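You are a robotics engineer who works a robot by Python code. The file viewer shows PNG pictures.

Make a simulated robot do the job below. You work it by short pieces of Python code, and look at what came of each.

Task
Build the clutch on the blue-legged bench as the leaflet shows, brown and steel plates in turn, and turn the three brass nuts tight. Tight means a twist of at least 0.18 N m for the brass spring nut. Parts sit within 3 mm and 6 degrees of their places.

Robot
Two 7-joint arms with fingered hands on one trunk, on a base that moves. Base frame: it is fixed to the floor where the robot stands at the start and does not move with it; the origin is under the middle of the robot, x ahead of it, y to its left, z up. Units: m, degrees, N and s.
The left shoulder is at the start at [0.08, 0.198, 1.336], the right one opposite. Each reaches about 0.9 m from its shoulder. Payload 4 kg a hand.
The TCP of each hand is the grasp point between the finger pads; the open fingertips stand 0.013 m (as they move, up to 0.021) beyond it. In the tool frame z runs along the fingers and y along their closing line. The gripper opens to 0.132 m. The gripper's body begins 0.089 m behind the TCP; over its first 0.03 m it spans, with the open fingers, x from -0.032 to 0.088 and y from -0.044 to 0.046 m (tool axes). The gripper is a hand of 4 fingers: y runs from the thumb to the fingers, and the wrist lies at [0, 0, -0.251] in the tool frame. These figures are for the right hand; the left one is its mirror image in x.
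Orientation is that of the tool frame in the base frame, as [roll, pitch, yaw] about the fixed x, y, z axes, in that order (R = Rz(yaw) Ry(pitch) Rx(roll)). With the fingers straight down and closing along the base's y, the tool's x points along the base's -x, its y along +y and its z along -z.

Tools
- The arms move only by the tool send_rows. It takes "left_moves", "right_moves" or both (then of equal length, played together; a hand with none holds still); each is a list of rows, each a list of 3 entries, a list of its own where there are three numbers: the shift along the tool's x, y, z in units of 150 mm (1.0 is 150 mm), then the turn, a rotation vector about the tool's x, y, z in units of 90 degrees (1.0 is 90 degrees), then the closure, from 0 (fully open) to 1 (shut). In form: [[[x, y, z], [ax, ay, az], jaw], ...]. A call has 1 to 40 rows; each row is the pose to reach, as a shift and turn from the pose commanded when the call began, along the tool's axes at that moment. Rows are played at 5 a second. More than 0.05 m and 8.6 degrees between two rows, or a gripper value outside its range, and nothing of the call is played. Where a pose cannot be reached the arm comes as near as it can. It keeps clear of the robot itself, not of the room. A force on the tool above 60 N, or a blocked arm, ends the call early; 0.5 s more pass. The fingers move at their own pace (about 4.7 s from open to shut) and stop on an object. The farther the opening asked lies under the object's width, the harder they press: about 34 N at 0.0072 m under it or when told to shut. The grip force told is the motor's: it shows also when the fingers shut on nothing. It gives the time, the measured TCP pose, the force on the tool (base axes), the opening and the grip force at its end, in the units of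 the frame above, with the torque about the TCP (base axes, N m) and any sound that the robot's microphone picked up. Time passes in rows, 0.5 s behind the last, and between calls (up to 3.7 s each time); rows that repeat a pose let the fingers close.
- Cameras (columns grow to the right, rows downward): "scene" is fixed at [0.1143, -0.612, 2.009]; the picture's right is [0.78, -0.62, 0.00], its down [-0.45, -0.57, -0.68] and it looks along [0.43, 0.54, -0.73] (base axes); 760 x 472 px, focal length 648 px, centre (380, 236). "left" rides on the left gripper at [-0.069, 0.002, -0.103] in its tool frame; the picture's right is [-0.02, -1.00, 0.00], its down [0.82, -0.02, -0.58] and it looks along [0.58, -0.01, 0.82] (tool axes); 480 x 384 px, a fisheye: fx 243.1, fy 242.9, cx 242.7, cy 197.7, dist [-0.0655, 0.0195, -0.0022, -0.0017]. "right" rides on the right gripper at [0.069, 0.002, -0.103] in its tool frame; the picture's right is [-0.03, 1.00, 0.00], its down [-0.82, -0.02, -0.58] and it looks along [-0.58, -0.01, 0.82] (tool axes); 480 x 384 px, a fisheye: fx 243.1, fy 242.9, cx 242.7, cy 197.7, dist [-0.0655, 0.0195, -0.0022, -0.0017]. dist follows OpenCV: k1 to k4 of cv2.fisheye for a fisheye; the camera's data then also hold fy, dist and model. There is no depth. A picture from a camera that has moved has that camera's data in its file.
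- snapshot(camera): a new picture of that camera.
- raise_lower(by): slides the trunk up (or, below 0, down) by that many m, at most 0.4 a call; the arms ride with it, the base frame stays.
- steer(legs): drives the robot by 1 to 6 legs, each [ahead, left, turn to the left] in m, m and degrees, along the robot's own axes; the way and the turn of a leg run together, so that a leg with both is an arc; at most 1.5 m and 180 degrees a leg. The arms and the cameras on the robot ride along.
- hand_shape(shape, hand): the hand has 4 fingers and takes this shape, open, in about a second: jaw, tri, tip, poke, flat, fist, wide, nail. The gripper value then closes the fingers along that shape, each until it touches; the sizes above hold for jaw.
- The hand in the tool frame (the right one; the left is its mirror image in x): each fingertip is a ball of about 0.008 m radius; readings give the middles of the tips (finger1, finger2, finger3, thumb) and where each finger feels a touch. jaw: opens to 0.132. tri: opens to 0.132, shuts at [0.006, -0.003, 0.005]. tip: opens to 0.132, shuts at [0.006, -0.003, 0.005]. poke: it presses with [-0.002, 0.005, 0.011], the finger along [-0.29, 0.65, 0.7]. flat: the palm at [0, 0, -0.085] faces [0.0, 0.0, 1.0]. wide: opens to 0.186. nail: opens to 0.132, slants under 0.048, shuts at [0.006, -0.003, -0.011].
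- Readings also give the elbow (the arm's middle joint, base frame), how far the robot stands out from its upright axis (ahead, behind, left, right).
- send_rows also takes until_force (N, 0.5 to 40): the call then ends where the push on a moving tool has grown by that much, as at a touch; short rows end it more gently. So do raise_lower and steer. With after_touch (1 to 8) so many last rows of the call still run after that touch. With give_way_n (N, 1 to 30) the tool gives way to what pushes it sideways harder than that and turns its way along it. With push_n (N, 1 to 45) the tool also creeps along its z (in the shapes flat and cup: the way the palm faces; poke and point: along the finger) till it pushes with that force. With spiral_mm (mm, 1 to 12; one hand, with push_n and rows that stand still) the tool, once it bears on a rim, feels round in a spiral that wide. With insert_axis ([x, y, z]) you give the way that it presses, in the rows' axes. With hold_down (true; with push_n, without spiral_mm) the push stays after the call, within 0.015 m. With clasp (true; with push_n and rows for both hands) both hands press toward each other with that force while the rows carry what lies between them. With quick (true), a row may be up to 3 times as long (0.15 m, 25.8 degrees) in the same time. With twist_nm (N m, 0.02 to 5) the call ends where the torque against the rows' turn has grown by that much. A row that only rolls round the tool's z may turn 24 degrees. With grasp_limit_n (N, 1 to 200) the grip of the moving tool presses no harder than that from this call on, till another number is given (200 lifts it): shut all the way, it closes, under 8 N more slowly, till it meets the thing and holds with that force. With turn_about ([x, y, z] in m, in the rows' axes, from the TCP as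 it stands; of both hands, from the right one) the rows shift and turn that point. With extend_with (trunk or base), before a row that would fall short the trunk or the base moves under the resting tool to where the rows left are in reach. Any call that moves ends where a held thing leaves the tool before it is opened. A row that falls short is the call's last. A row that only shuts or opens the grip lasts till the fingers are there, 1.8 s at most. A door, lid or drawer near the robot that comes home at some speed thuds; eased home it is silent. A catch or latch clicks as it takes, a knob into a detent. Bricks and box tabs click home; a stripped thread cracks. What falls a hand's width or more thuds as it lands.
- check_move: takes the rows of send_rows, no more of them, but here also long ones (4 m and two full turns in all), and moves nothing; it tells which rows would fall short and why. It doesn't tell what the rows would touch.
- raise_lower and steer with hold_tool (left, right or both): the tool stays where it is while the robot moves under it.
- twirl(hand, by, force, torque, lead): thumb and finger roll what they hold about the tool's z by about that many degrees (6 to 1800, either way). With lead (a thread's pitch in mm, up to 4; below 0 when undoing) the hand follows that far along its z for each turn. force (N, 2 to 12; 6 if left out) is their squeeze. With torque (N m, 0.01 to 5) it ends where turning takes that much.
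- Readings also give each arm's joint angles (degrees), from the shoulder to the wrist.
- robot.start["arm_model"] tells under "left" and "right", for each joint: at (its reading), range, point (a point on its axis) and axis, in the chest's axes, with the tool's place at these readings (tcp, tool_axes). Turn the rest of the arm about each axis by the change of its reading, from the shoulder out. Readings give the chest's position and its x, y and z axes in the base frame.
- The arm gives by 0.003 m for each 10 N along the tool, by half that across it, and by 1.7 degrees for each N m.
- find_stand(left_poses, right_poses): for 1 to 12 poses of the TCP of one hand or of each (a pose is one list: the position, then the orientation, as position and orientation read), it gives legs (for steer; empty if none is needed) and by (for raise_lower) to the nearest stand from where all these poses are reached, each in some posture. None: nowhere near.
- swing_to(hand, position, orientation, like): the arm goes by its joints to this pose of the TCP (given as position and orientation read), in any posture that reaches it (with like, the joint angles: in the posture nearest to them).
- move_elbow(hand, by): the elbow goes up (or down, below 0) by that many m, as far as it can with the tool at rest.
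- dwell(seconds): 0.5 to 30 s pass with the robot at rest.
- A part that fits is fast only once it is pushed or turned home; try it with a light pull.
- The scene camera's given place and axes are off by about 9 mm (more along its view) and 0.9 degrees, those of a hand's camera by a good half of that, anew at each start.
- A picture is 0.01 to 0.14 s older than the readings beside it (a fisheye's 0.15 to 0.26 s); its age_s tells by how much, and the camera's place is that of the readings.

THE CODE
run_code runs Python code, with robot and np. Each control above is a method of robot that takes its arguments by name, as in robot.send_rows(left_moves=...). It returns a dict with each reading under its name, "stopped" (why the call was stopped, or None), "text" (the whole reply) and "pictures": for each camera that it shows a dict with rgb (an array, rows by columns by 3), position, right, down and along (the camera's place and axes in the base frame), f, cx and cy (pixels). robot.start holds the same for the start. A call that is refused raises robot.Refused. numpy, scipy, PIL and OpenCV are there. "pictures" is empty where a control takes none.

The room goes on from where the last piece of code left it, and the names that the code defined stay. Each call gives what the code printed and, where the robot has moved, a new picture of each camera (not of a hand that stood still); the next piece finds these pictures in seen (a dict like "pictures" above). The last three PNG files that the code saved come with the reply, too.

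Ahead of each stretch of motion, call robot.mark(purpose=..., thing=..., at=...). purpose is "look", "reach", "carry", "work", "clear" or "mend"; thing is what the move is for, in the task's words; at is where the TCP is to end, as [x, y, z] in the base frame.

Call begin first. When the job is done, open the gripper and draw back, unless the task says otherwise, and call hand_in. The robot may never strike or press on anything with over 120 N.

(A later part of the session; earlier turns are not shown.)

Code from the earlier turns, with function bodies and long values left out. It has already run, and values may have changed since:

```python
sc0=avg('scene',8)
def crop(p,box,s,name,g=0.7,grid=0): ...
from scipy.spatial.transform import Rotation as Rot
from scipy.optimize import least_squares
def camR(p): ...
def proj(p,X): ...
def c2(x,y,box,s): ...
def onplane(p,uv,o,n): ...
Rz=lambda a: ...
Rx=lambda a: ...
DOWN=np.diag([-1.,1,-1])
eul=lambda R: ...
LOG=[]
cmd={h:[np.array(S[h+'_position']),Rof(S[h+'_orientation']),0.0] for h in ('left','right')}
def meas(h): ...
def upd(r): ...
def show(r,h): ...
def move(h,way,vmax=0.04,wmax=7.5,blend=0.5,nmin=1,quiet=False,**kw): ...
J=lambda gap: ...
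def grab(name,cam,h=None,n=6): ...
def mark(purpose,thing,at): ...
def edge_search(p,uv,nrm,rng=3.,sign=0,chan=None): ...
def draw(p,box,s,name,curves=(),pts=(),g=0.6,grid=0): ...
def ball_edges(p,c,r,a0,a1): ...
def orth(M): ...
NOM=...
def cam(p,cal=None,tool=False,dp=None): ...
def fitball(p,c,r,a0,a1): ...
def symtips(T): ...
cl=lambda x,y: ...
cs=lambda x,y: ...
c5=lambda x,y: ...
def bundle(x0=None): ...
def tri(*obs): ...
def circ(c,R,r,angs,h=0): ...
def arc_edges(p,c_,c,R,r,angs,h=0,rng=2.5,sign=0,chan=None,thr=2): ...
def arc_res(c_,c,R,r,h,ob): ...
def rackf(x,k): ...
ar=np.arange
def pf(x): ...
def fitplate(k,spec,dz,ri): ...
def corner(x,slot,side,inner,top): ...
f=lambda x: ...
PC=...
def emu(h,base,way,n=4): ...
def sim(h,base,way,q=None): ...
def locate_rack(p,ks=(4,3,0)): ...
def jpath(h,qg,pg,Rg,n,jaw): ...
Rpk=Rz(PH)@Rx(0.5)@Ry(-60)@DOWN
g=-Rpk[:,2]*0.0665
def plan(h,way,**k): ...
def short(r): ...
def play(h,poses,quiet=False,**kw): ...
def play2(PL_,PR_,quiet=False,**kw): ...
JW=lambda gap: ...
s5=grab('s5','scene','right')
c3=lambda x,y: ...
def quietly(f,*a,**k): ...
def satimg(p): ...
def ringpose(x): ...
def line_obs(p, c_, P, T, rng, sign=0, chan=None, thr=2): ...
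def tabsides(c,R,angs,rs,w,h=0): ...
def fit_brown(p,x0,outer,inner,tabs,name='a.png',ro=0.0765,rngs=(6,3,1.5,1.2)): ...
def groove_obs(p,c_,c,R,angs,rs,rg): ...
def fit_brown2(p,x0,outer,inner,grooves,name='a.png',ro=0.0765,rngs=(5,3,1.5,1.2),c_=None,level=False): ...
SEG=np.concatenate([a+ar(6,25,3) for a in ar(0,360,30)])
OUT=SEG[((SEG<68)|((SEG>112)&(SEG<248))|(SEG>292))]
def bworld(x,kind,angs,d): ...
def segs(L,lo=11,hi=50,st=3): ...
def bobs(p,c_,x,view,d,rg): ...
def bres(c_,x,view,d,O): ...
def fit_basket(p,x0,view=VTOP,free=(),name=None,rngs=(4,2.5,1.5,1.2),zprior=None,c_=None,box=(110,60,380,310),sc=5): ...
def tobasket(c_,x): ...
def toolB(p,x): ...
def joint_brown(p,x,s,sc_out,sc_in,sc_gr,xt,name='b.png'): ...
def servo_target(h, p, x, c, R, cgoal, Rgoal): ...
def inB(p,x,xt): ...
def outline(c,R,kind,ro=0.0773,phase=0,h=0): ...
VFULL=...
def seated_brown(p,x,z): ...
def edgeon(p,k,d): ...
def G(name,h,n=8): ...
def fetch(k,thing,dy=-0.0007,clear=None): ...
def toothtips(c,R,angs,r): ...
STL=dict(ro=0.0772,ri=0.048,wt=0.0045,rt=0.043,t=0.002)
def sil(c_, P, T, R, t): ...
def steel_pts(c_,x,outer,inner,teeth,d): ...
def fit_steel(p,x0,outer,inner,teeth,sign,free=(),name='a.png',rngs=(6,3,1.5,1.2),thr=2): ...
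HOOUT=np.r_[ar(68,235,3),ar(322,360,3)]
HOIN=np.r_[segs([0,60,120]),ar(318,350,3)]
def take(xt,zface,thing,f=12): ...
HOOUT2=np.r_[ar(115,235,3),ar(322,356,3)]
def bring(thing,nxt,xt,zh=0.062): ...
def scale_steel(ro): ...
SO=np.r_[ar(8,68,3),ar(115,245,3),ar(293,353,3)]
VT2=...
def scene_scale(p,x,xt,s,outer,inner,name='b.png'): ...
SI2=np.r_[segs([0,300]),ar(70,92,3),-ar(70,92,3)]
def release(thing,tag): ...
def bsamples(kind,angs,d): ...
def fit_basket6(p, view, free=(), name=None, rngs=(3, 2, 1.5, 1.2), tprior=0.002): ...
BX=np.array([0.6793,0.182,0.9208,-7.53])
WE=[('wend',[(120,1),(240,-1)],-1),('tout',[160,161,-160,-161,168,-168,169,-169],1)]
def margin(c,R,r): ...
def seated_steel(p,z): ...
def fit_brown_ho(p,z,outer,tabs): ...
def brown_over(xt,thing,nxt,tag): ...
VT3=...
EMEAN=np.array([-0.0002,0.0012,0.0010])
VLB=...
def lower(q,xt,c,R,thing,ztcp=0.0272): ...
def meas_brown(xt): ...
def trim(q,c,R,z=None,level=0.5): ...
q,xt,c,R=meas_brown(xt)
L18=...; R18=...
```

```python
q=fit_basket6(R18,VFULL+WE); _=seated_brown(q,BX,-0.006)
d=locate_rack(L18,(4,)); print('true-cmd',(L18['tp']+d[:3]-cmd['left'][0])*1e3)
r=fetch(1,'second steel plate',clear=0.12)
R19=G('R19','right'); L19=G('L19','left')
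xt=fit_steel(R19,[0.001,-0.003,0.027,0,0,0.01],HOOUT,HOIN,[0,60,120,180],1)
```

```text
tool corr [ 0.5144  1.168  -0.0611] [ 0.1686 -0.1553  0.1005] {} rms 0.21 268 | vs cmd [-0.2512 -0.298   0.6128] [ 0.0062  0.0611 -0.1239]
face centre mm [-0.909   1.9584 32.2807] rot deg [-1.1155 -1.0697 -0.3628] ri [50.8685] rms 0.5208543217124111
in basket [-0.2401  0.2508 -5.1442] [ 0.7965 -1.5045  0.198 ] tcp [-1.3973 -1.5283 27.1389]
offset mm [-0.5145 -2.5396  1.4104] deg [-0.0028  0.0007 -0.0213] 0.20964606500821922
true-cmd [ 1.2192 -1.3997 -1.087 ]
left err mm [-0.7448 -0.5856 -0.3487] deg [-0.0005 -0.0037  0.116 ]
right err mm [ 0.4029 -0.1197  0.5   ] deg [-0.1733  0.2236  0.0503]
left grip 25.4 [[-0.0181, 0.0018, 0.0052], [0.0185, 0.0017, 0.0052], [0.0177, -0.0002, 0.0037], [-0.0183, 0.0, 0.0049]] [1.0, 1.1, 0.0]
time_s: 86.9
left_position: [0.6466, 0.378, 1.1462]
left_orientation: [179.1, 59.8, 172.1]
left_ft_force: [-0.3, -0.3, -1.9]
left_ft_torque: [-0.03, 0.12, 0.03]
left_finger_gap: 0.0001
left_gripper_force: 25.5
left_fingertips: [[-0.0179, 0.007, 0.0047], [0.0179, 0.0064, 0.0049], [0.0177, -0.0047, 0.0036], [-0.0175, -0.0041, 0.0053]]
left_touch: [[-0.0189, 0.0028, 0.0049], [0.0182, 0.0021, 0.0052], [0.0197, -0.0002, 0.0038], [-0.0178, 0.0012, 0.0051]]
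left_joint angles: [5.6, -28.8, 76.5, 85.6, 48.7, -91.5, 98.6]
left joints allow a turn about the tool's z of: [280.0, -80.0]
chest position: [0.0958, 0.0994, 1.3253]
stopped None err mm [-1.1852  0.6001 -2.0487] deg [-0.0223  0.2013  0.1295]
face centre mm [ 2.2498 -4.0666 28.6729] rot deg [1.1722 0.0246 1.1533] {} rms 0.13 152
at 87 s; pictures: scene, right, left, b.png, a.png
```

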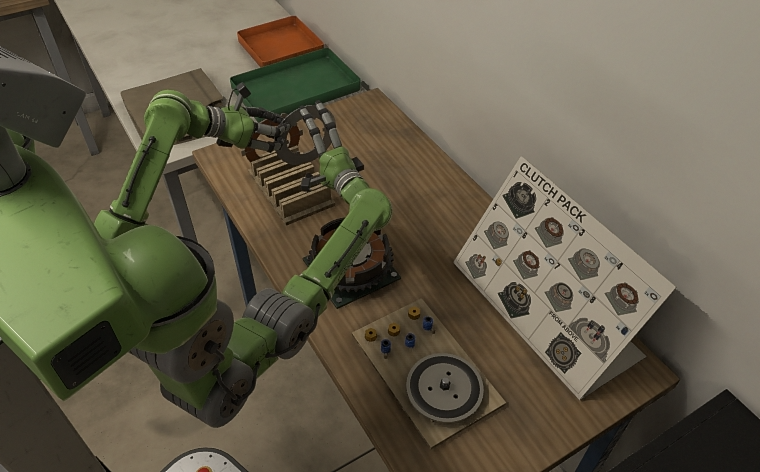

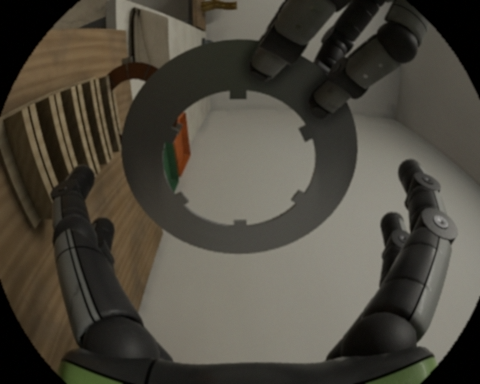

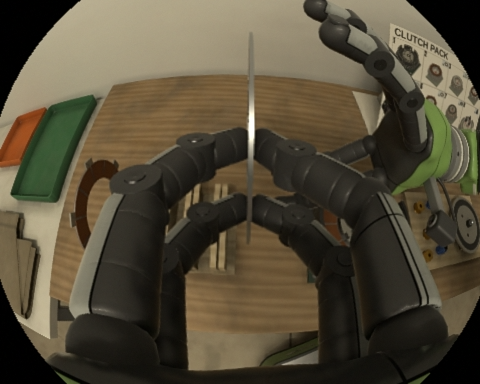

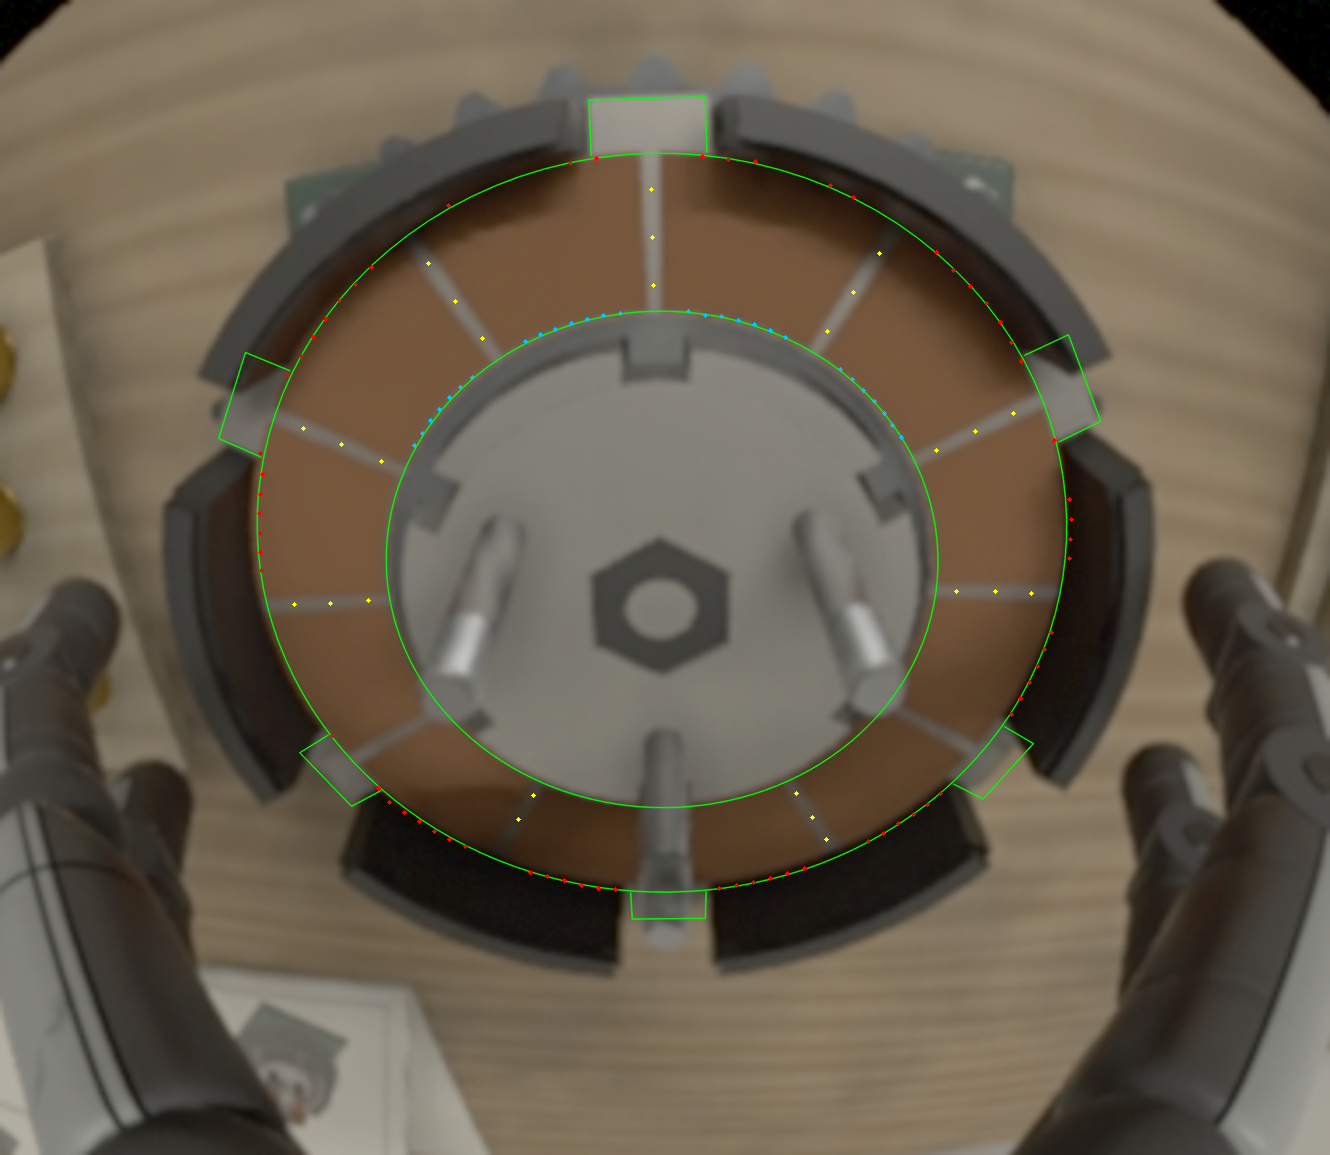

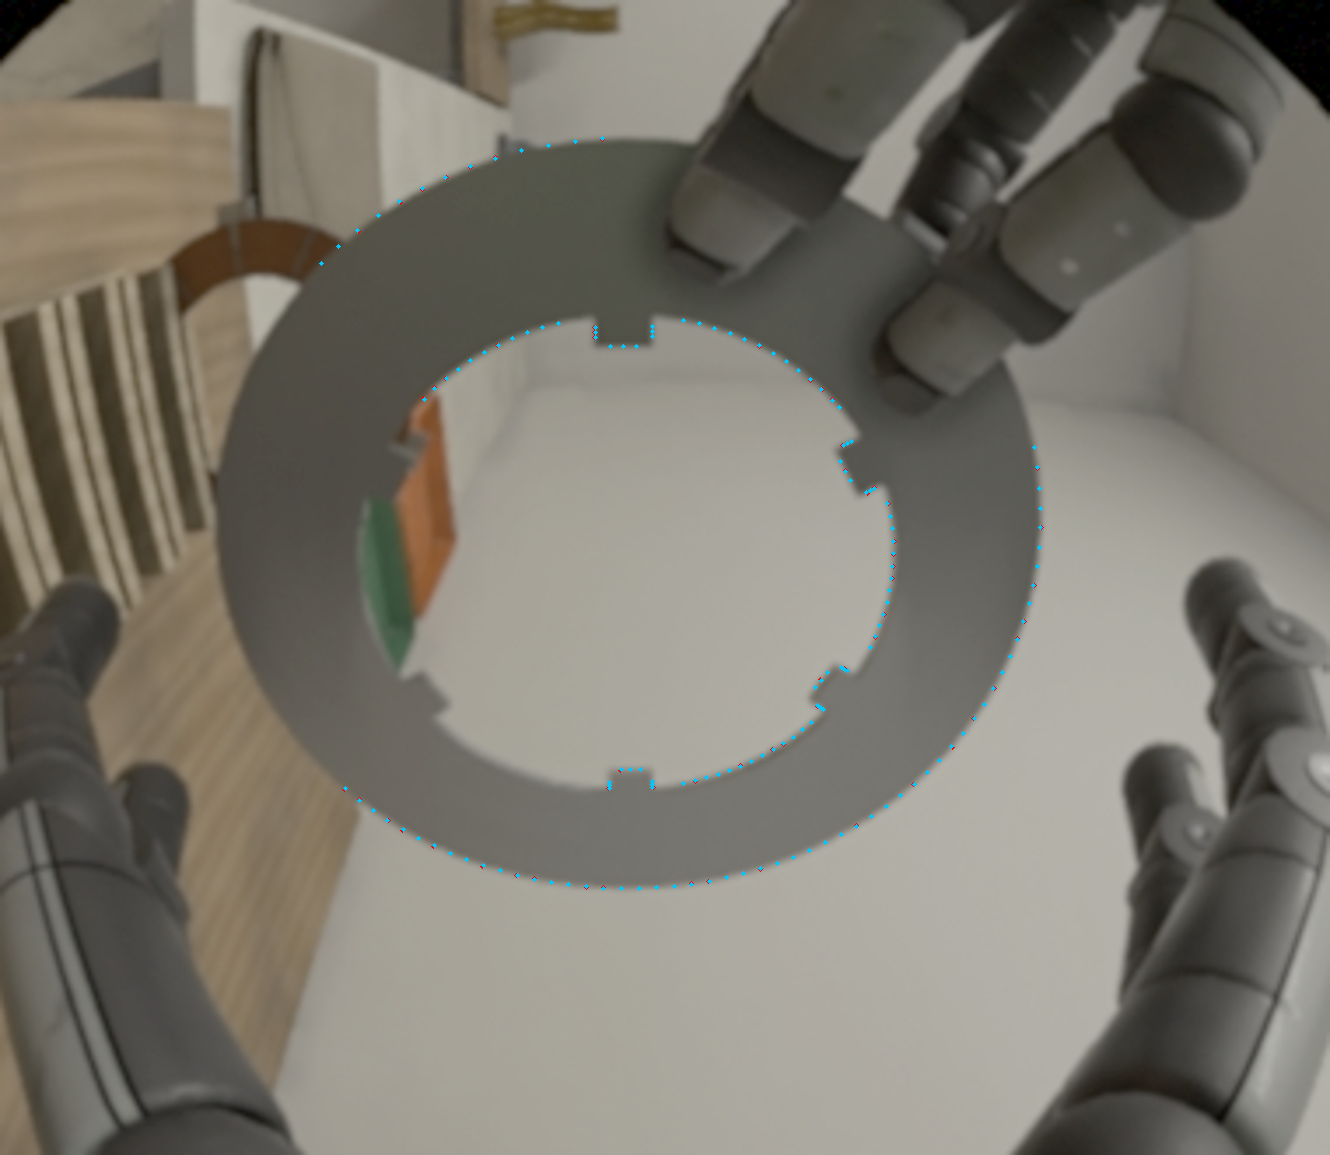

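```python
r=take(xt,-0.002,'second steel plate',12)
assert len(r.get('right_touch',[]))==4 and max(t[2] for t in r['right_touch'])<0.002
p=G('Rhs2','right'); xt=fit_steel(p,[0,0,-0.001,0,0.02,0],HOOUT2,HOIN,[0,60,120,180],1,name=None)
r=bring('second steel plate',4,xt,0.066)
p=G('Ros2','right',12)
xt=fit_steel(p,xt,SO,SI2,ar(0,360,60),0,thr=1.5,rngs=(5,3,2,1.5,1.2),name='b.png')
q=fit_basket6(p,VT2,name='a.png',rngs=(4,3,2,1.2)); c,R=inB(q,BX,xt)
```

```text
time_s: 89.7
right_position: [0.7048, 0.3768, 1.1126]
right_orientation: [91.1, -1.4, 172.6]
right_ft_force: [0.8, -2.7, 1.8]
right_mean force: [0.13, -0.83, 0.54]
right_ft_torque: [0.14, 0.02, -0.05]
right_finger_gap: 0.1441
right_gripper_force: 12.1
right_fingertips: [[0.0177, 0.0799, 0.0009], [-0.0179, 0.0795, 0.0018], [-0.0183, -0.0794, 0.002], [0.0187, -0.0787, 0.002]]
right_touch: [[0.0174, 0.0745, -0.0042], [-0.0172, 0.0739, -0.0035], [-0.0169, -0.0728, -0.0026], [0.0185, -0.0737, -0.0045]]
right_joint angles: [-12.1, 10.0, 52.7, 34.7, 103.3, -69.4, -60.3]
right joints allow a turn about the tool's z of: [240.0, -120.0]
chest position: [0.0958, 0.0996, 1.3253]
stopped None err mm [1.074  0.5122 2.0134] deg [ 0.1033  0.2354 -0.1526]
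[-0.4, 2.2, -3.7] [-0.01, 0.18, 0.09]
face centre mm [-0.1444  0.8286 -2.5066] rot deg [0.1991 1.6963 0.2862] {} rms 0.16 133
[[0.0172, 0.0741, -0.0043], [-0.017, 0.0732, -0.0028], [-0.0163, -0.0732, -0.003], [0.0174, -0.0729, -0.0039]] [[0.0188, 0.0796, 0.0014], [-0.0183, 0.0791, 0.0021], [-0.0183, -0.0794, 0.002], [0.0187, -0.0787, 0.002]] 11.8
left err mm [ -3.1663 -62.7601  40.9025] deg [-0.149   0.0172 -0.0438]
right err mm [ 6.3732 63.0044 44.3126] deg [27.6623 -2.8453 -0.2112]
time_s: 95.1
left_position: [0.6158, 0.5403, 1.0517]
left_orientation: [179.3, 60.0, 172.1]
left_ft_force: [-0.2, -0.1, -0.5]
left_ft_torque: [0.01, 0.0, -0.02]
left_finger_gap: 0.0212
left_gripper_force: 0.0
left_shape: jaw
left_fingertips: [[-0.0181, 0.0181, 0.0055], [0.0186, 0.0181, 0.0046], [0.0181, -0.0177, 0.005], [-0.0176, -0.0184, 0.0055]]
left_joint angles: [32.1, -20.7, 64.8, 72.7, 70.5, -89.1, 69.7]
right_position: [0.6865, 0.2427, 1.0263]
right_orientation: [152.0, 0.8, 171.9]
right_ft_force: [-0.4, 0.2, 0.6]
right_ft_torque: [0.01, 0.02, 0.04]
right_finger_gap: 0.1068
right_gripper_force: 0.1
right_shape: wide
right_fingertips: [[0.0184, 0.063, 0.0059], [-0.0174, 0.0626, 0.0056], [-0.0175, -0.0621, 0.0058], [0.0175, -0.0652, 0.0049]]
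right_joint angles: [-12.2, 9.1, 75.7, 25.0, 60.4, -113.8, -15.8]
chest position: [0.0946, 0.1003, 1.3256]
stopped in row 12 (right hand): the held thing left the tool; the commanded pose is now the measured one
Traceback (most recent call last):
  File "code53", line 4, in <module>
    r=bring('second steel plate',4,xt,0.066)
  File "code41", line 11, in bring
    return play2(plan('left',[(PC[nxt]+2*g,Rpk,J(0.02))],nmin=len(PRr),blend=0.8),PRr)
  File "code24", line 24, in play2
    if short(r): raise RuntimeError('short/stopped %s'%r['stopped'])
                 ^^^^^^^^^^^^^^^^^^^^^^^^^^^^^^^^^^^^^^^^^^^^^^^^^^^
RuntimeError: short/stopped stopped in row 12 (right hand): the held thing left the tool; the commanded pose is now the measured one
at 95 s; pictures: scene, right, left
```

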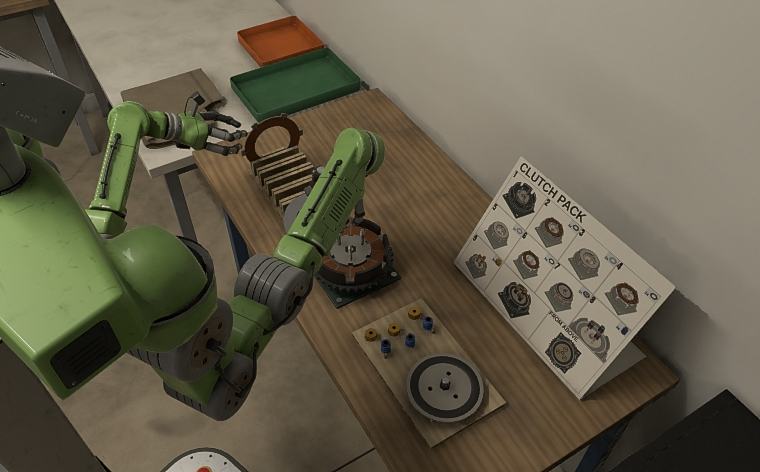

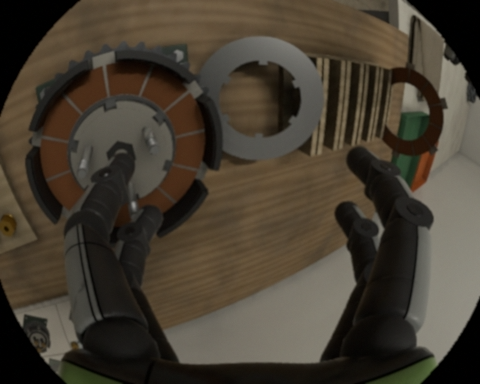

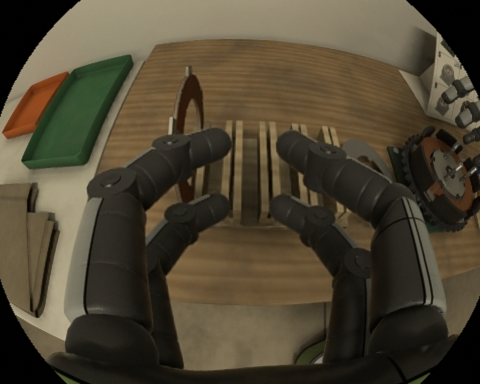

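```python
print(LOG[-1][-600:])
R20=G('R20','right',12); L20=G('L20','left'); s20=grab('s20','scene','right')
crop(R20,(120,0,460,220),4,'a.png',0.5,grid=20);crop(L20,(270,90,480,260),6,'b.png',0.55,grid=20);crop(s20,(235,105,405,310),6,'c.png',0.55,grid=20)
```

```text
right_joint angles: [-12.2, 9.1, 75.7, 25.0, 60.4, -113.8, -15.8]
right_elbow: [0.3903, 0.0018, 1.1821]
left joints allow a turn about the tool's z of: [250.0, -110.0]
right joints allow a turn about the tool's z of: [190.0, -170.0]
trunk travel left (down, up): [-0.735, 0.105]
robot x, y, heading: [0.0916, 0.0948, 11.8]
stands out: [0.659, 0.275, 0.453, 0.277]
chest position: [0.0946, 0.1003, 1.3256]
chest axes: [[0.9785, 0.2064, -0.0025], [-0.2064, 0.9785, -0.0009], [0.0022, 0.0014, 1.0]]
stopped in row 12 (right hand): the held thing left the tool; the commanded pose is now the measured one
at 99 s; pictures: a.png, b.png, c.png
```

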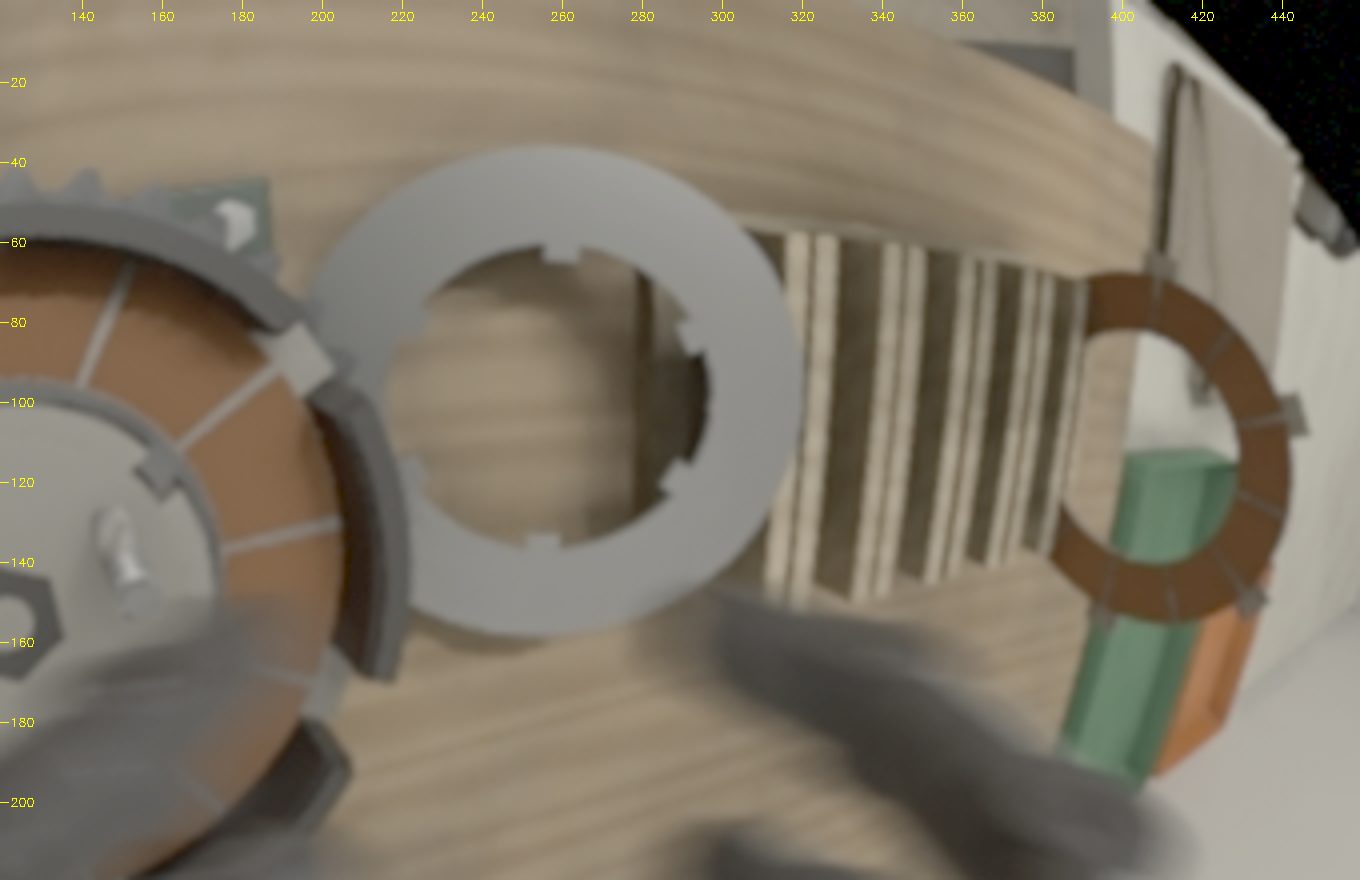

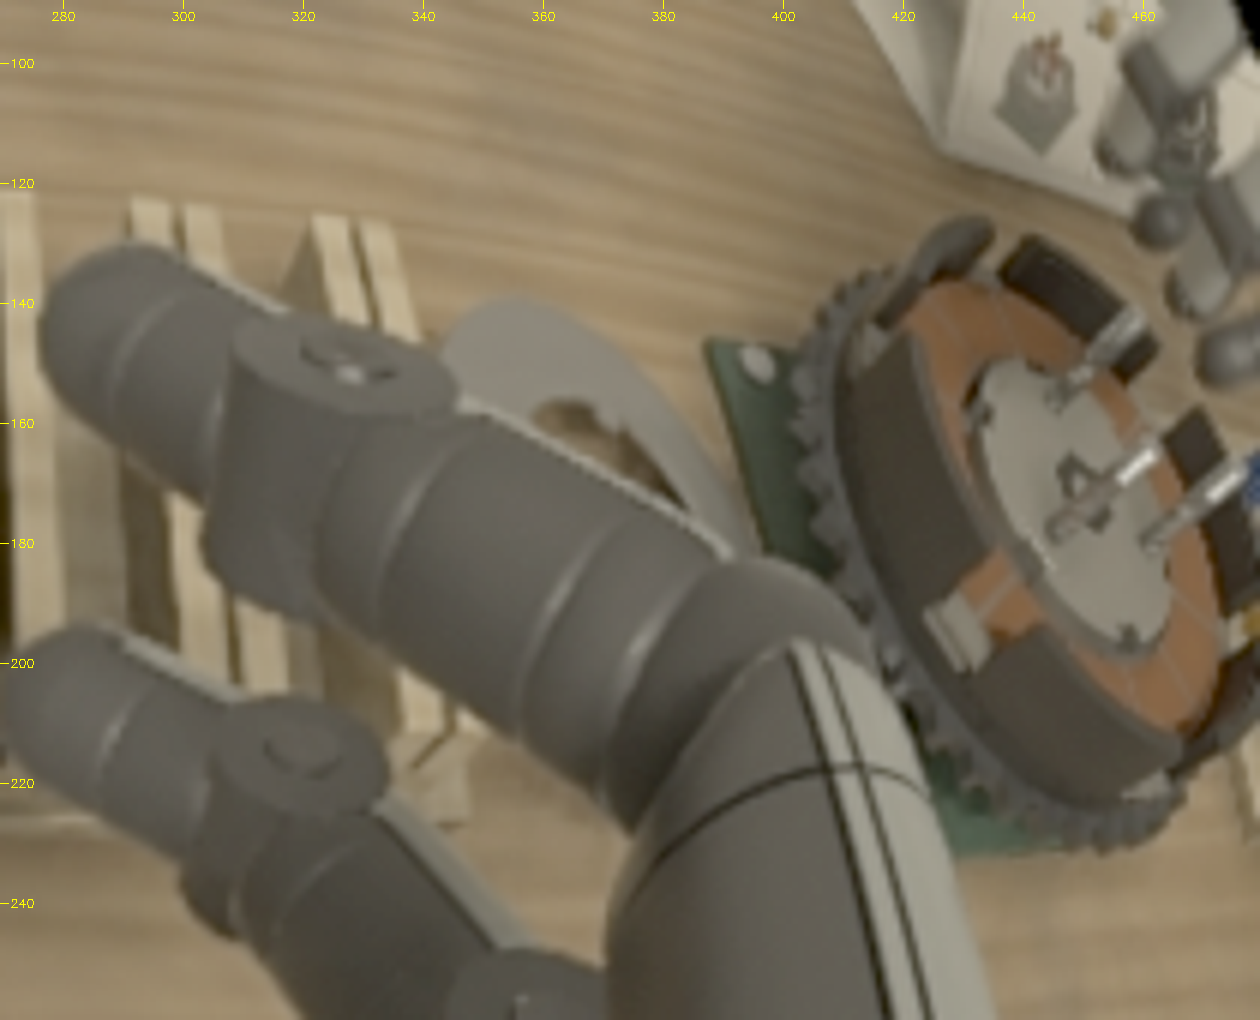

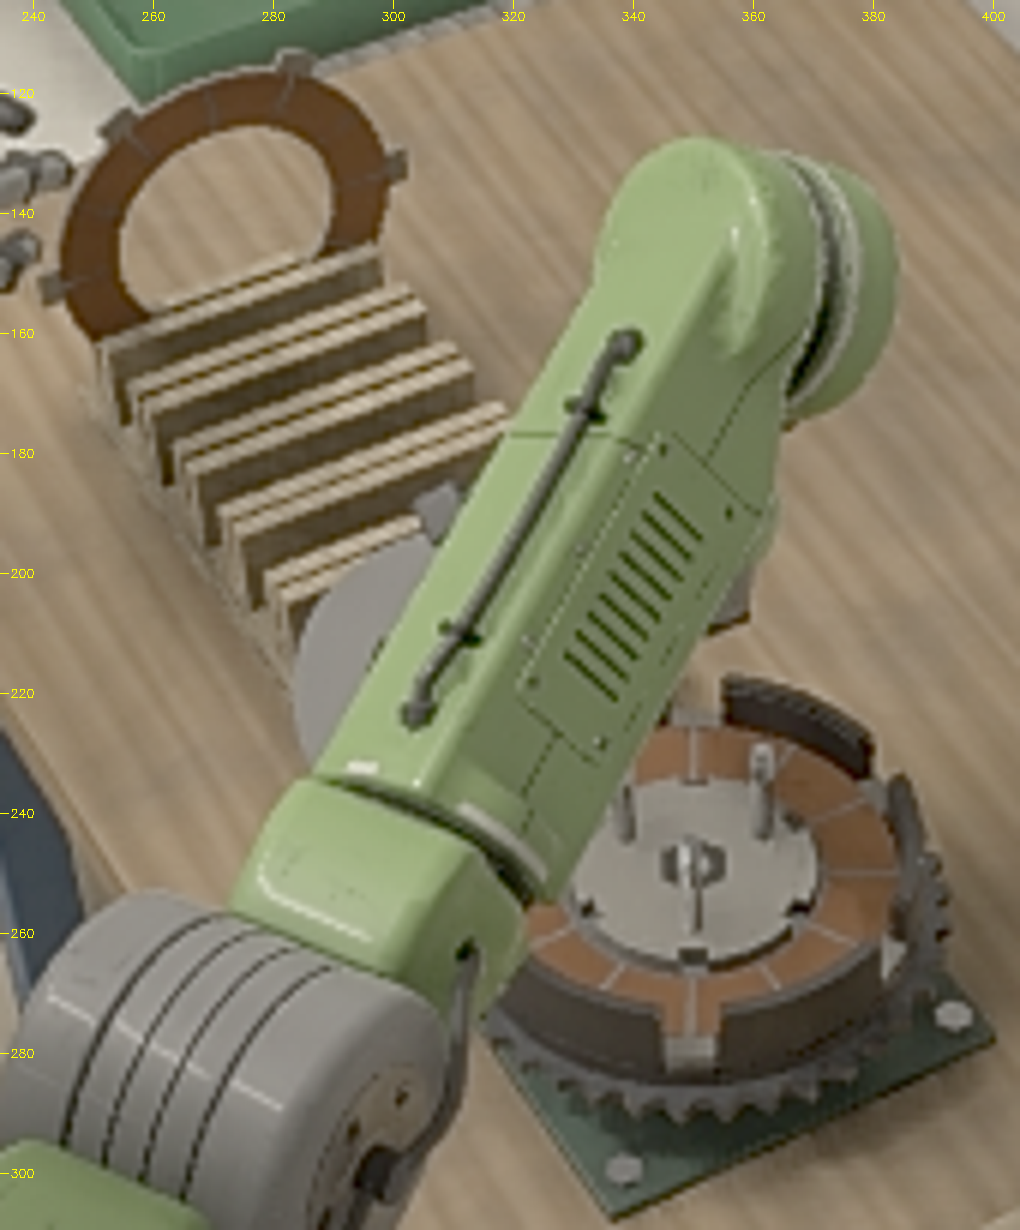

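```python
print([l for t in LOG for l in t.split('\n') if 'sound' in l or 'heard' in l or 'thud' in l])
R20=G('R20','right',12); L20=G('L20','left'); s20=grab('s20','scene','right')
def tool_from_cam(p):
    t,R=NOM[p['h']]; tR=camR(p)@R.T; return np.array(p['position'])-tR@t,tR
print(tool_from_cam(R20)[0],R20['tp'],tool_from_cam(L20)[0],L20['tp'])
Rw=Rz(-7.5)@Rx(20)@DOWN; cw=np.array([0.675,0.335,0.882])
x0=np.r_[R20['tR'].T@(cw-R20['tp']),Rot.from_matrix(R20['tR'].T@Rw).as_rotvec()]
c4=lambda x,y:c2(x,y,(120,0),4)
tt=np.array([c4(561,262),c4(683,336),c4(670,476),c4(544,533),c4(424,476),c4(420,338)]); cT=cam(R20,tool=True)
s=least_squares(lambda x:np.r_[(proj(cT,circ(*ringpose(x),STL['rt'],ar(0,360,60)))-tt).ravel(),(x[3:5]-x0[3:5])*20],x0,x_scale=0.001); print(s.fun.round(1))
xf=fit_steel(R20,s.x,ar(-50,215,3),segs(ar(0,360,60)),ar(0,360,60),0,thr=1.5,rngs=(4,3,2,1.5,1.2))
c,R=ringpose(xf); cF=R20['tp']+R20['tR']@c; RF=R20['tR']@R; print(cF,eul(RF),RF[:,2])
rim=circ(cF,RF,0.0766,ar(0,360,2)); print(rim[rim[:,2].argmin()],rim[rim[:,2].argmax()])
_=draw(L20,(270,90,480,260),5,'b.png',curves=[proj(cam(L20),q) for q in outline(cF,RF,'s',0.0766)])
_=draw(s20,(235,105,405,310),5,'c.png',curves=[proj(cam(sc0),q) for q in outline(cF,RF,'s',0.0766)])
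c7=lambda x,y:c2(x,y,(220,70),7)
print('rear box in tool',(onplane(cam(sc0),[c7(955,615),c7(1002,672),c7(965,712),c7(560,790),c7(610,855)],s5['tp'],s5['tR'][:,1])-s5['tp'])@s5['tR'])
```

```text
[]
[0.6868 0.2411 1.0261] [0.6865 0.2427 1.0263] [0.6154 0.5414 1.0518] [0.6158 0.5403 1.0517]
[-0.6  0.1 -0.2  0.7  0.  -0.8  0.6  1.1 -0.3 -0.2  0.5 -0.9 -0.   0.9]
face centre mm [ 13.9551  15.1752 173.1055] rot deg [5.4412 2.2759 3.6108] {} rms 0.26 192
[0.688  0.3381 0.8804] [157.5515  -2.6397 169.5339] [ 0.0275  0.3832 -0.9232]
[0.6818 0.2677 0.851 ] [0.6943 0.4085 0.9098]
rear box in tool [[-0.0559  0.     -0.0998]
 [-0.0548  0.     -0.1297]
 [-0.0361 -0.     -0.1396]
 [ 0.0826  0.     -0.1083]
 [ 0.0828  0.     -0.1403]]
at 99 s; pictures: a.png, b.png, c.png
```

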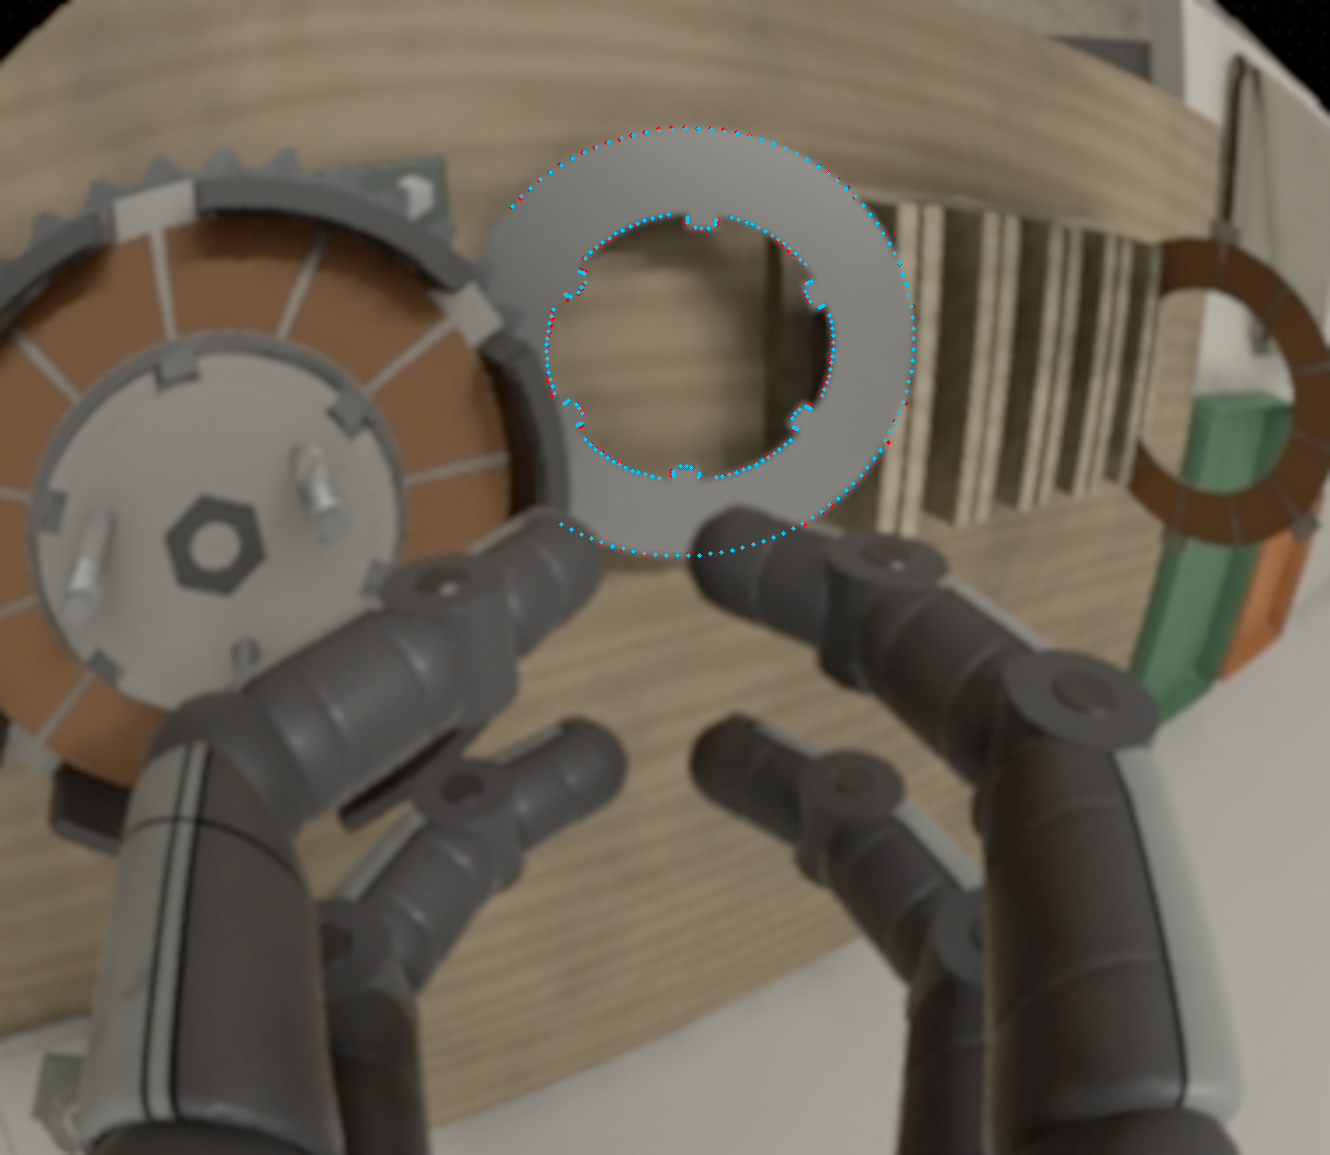

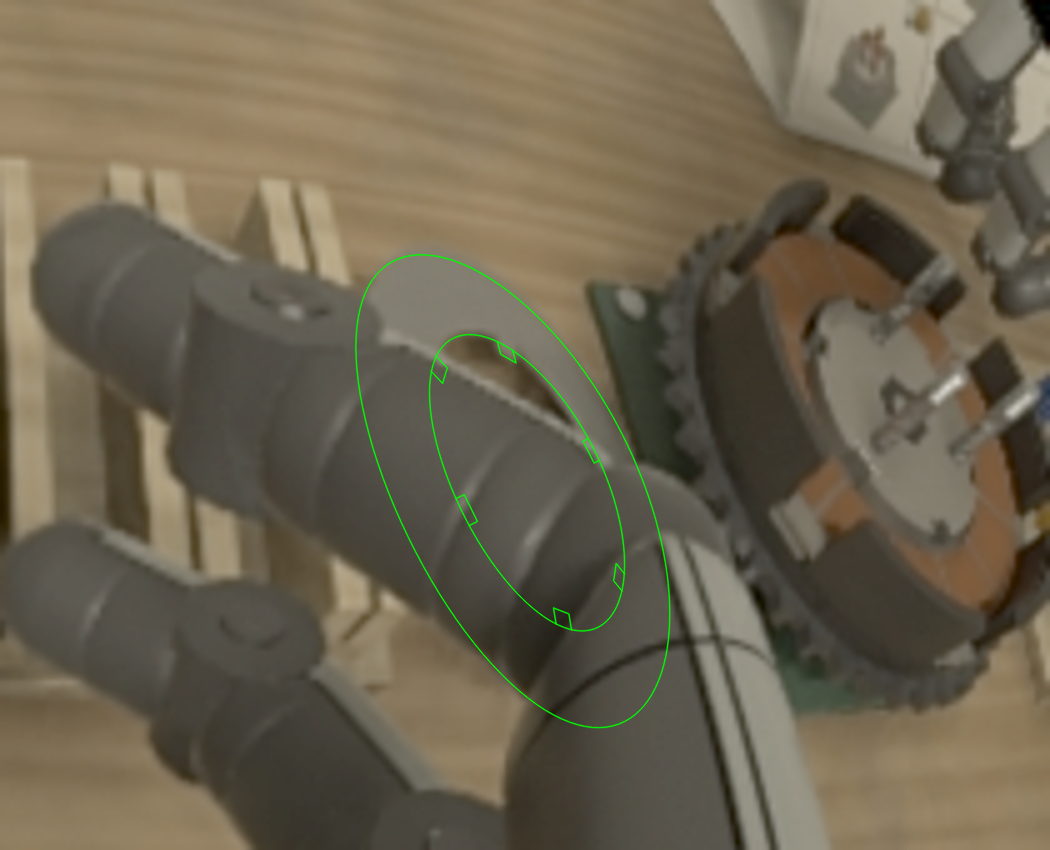

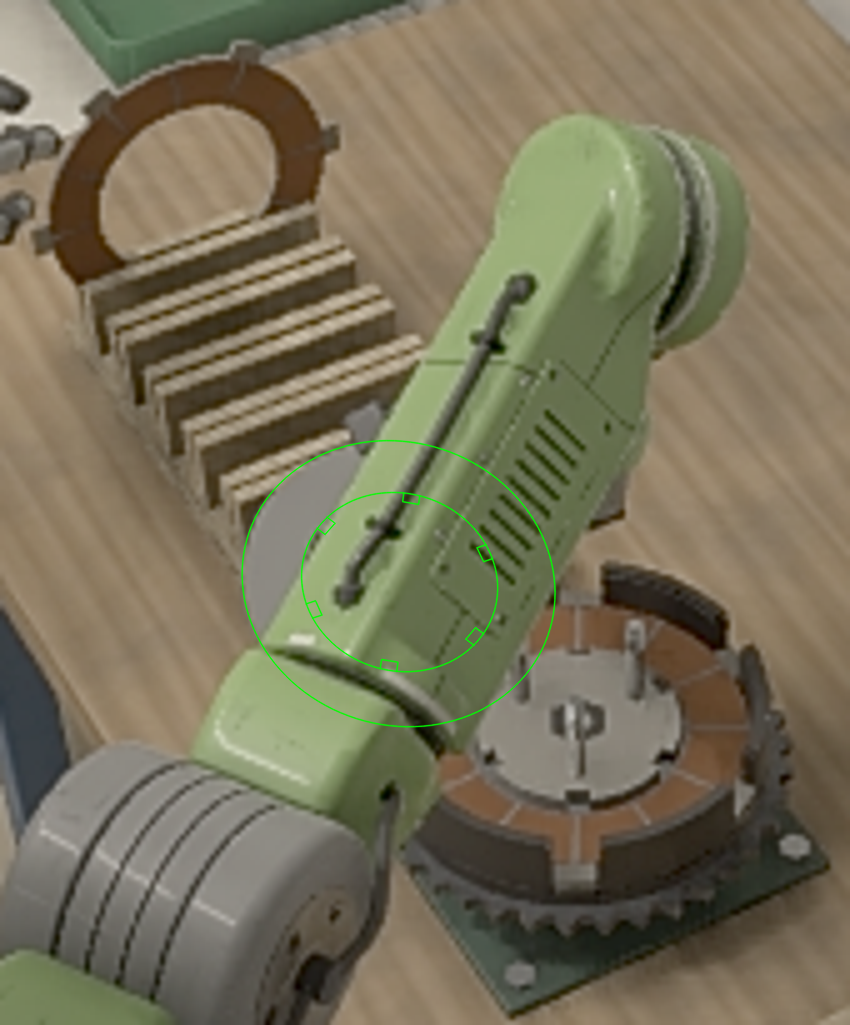

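```python
cmd['right'][2]=JW(0.168)
RG=RF@Rz(86); cF2=cF+[0,0,0.0015]
preF=cF2-RG[:,2]*0.035
mark('mend','second steel plate',cF2)
PRr=plan('right',[(cF2-RG[:,2]*0.09,RG,JW(0.168)),(preF,RG,JW(0.168))],vmax=0.015,wmax=5.5,blend=0.7)
print(len(PRr))
r=play2(plan('left',[(PC[4]+2*g,Rpk,J(0.02))],nmin=8),PRr)
p=G('R21','right',12)
x0=np.r_[p['tR'].T@(cF2-p['tp']),0,0,np.radians(-26)]
xt=fit_steel(p,x0,ar(0,360,3),segs(ar(0,360,60)),ar(0,360,60),0,thr=1.5,rngs=(6,4,3,2,1.5,1.2))
s21=grab('s21','scene','right'); crop(s21,(235,105,405,310),5,'c.png',0.55)
```

```text
23
left err mm [ 1.6337  0.1399 -0.6975] deg [-0.0995  0.0102  0.0428]
right err mm [ 0.9243 -0.3889  0.2859] deg [-0.1753 -0.0704 -0.2087]
time_s: 104.0
left_position: [0.6206, 0.6032, 1.0101]
left_orientation: [179.2, 60.0, 172.1]
left_ft_force: [-0.4, 0.1, -0.5]
left_ft_torque: [0.04, 0.0, 0.0]
left_finger_gap: 0.0212
left_gripper_force: 0.2
left_shape: jaw
left_fingertips: [[-0.0181, 0.0181, 0.0055], [0.0186, 0.0181, 0.0046], [0.0181, -0.0177, 0.005], [-0.0176, -0.0184, 0.0055]]
left_joint angles: [37.8, -11.2, 61.1, 58.5, 74.5, -86.5, 58.5]
right_position: [0.688, 0.3243, 0.9145]
right_orientation: [-178.9, -22.4, 82.6]
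right_ft_force: [0.4, -0.2, 0.5]
right_ft_torque: [0.01, 0.0, -0.01]
right_finger_gap: 0.1685
right_gripper_force: 0.1
right_shape: wide
right_fingertips: [[0.0185, 0.0922, -0.007], [-0.0189, 0.092, -0.0073], [-0.018, -0.0919, -0.0061], [0.0182, -0.0918, -0.0068]]
right_joint angles: [-21.3, 28.5, 51.1, 11.2, 45.5, -92.1, 65.8]
chest position: [0.0943, 0.1007, 1.3224]
face centre mm [-2.1949 -2.0451 35.8178] rot deg [ -1.054    1.3129 -25.8668] {} rms 0.31 239
at 104 s; pictures: scene, right, left, a.png, c.png
```

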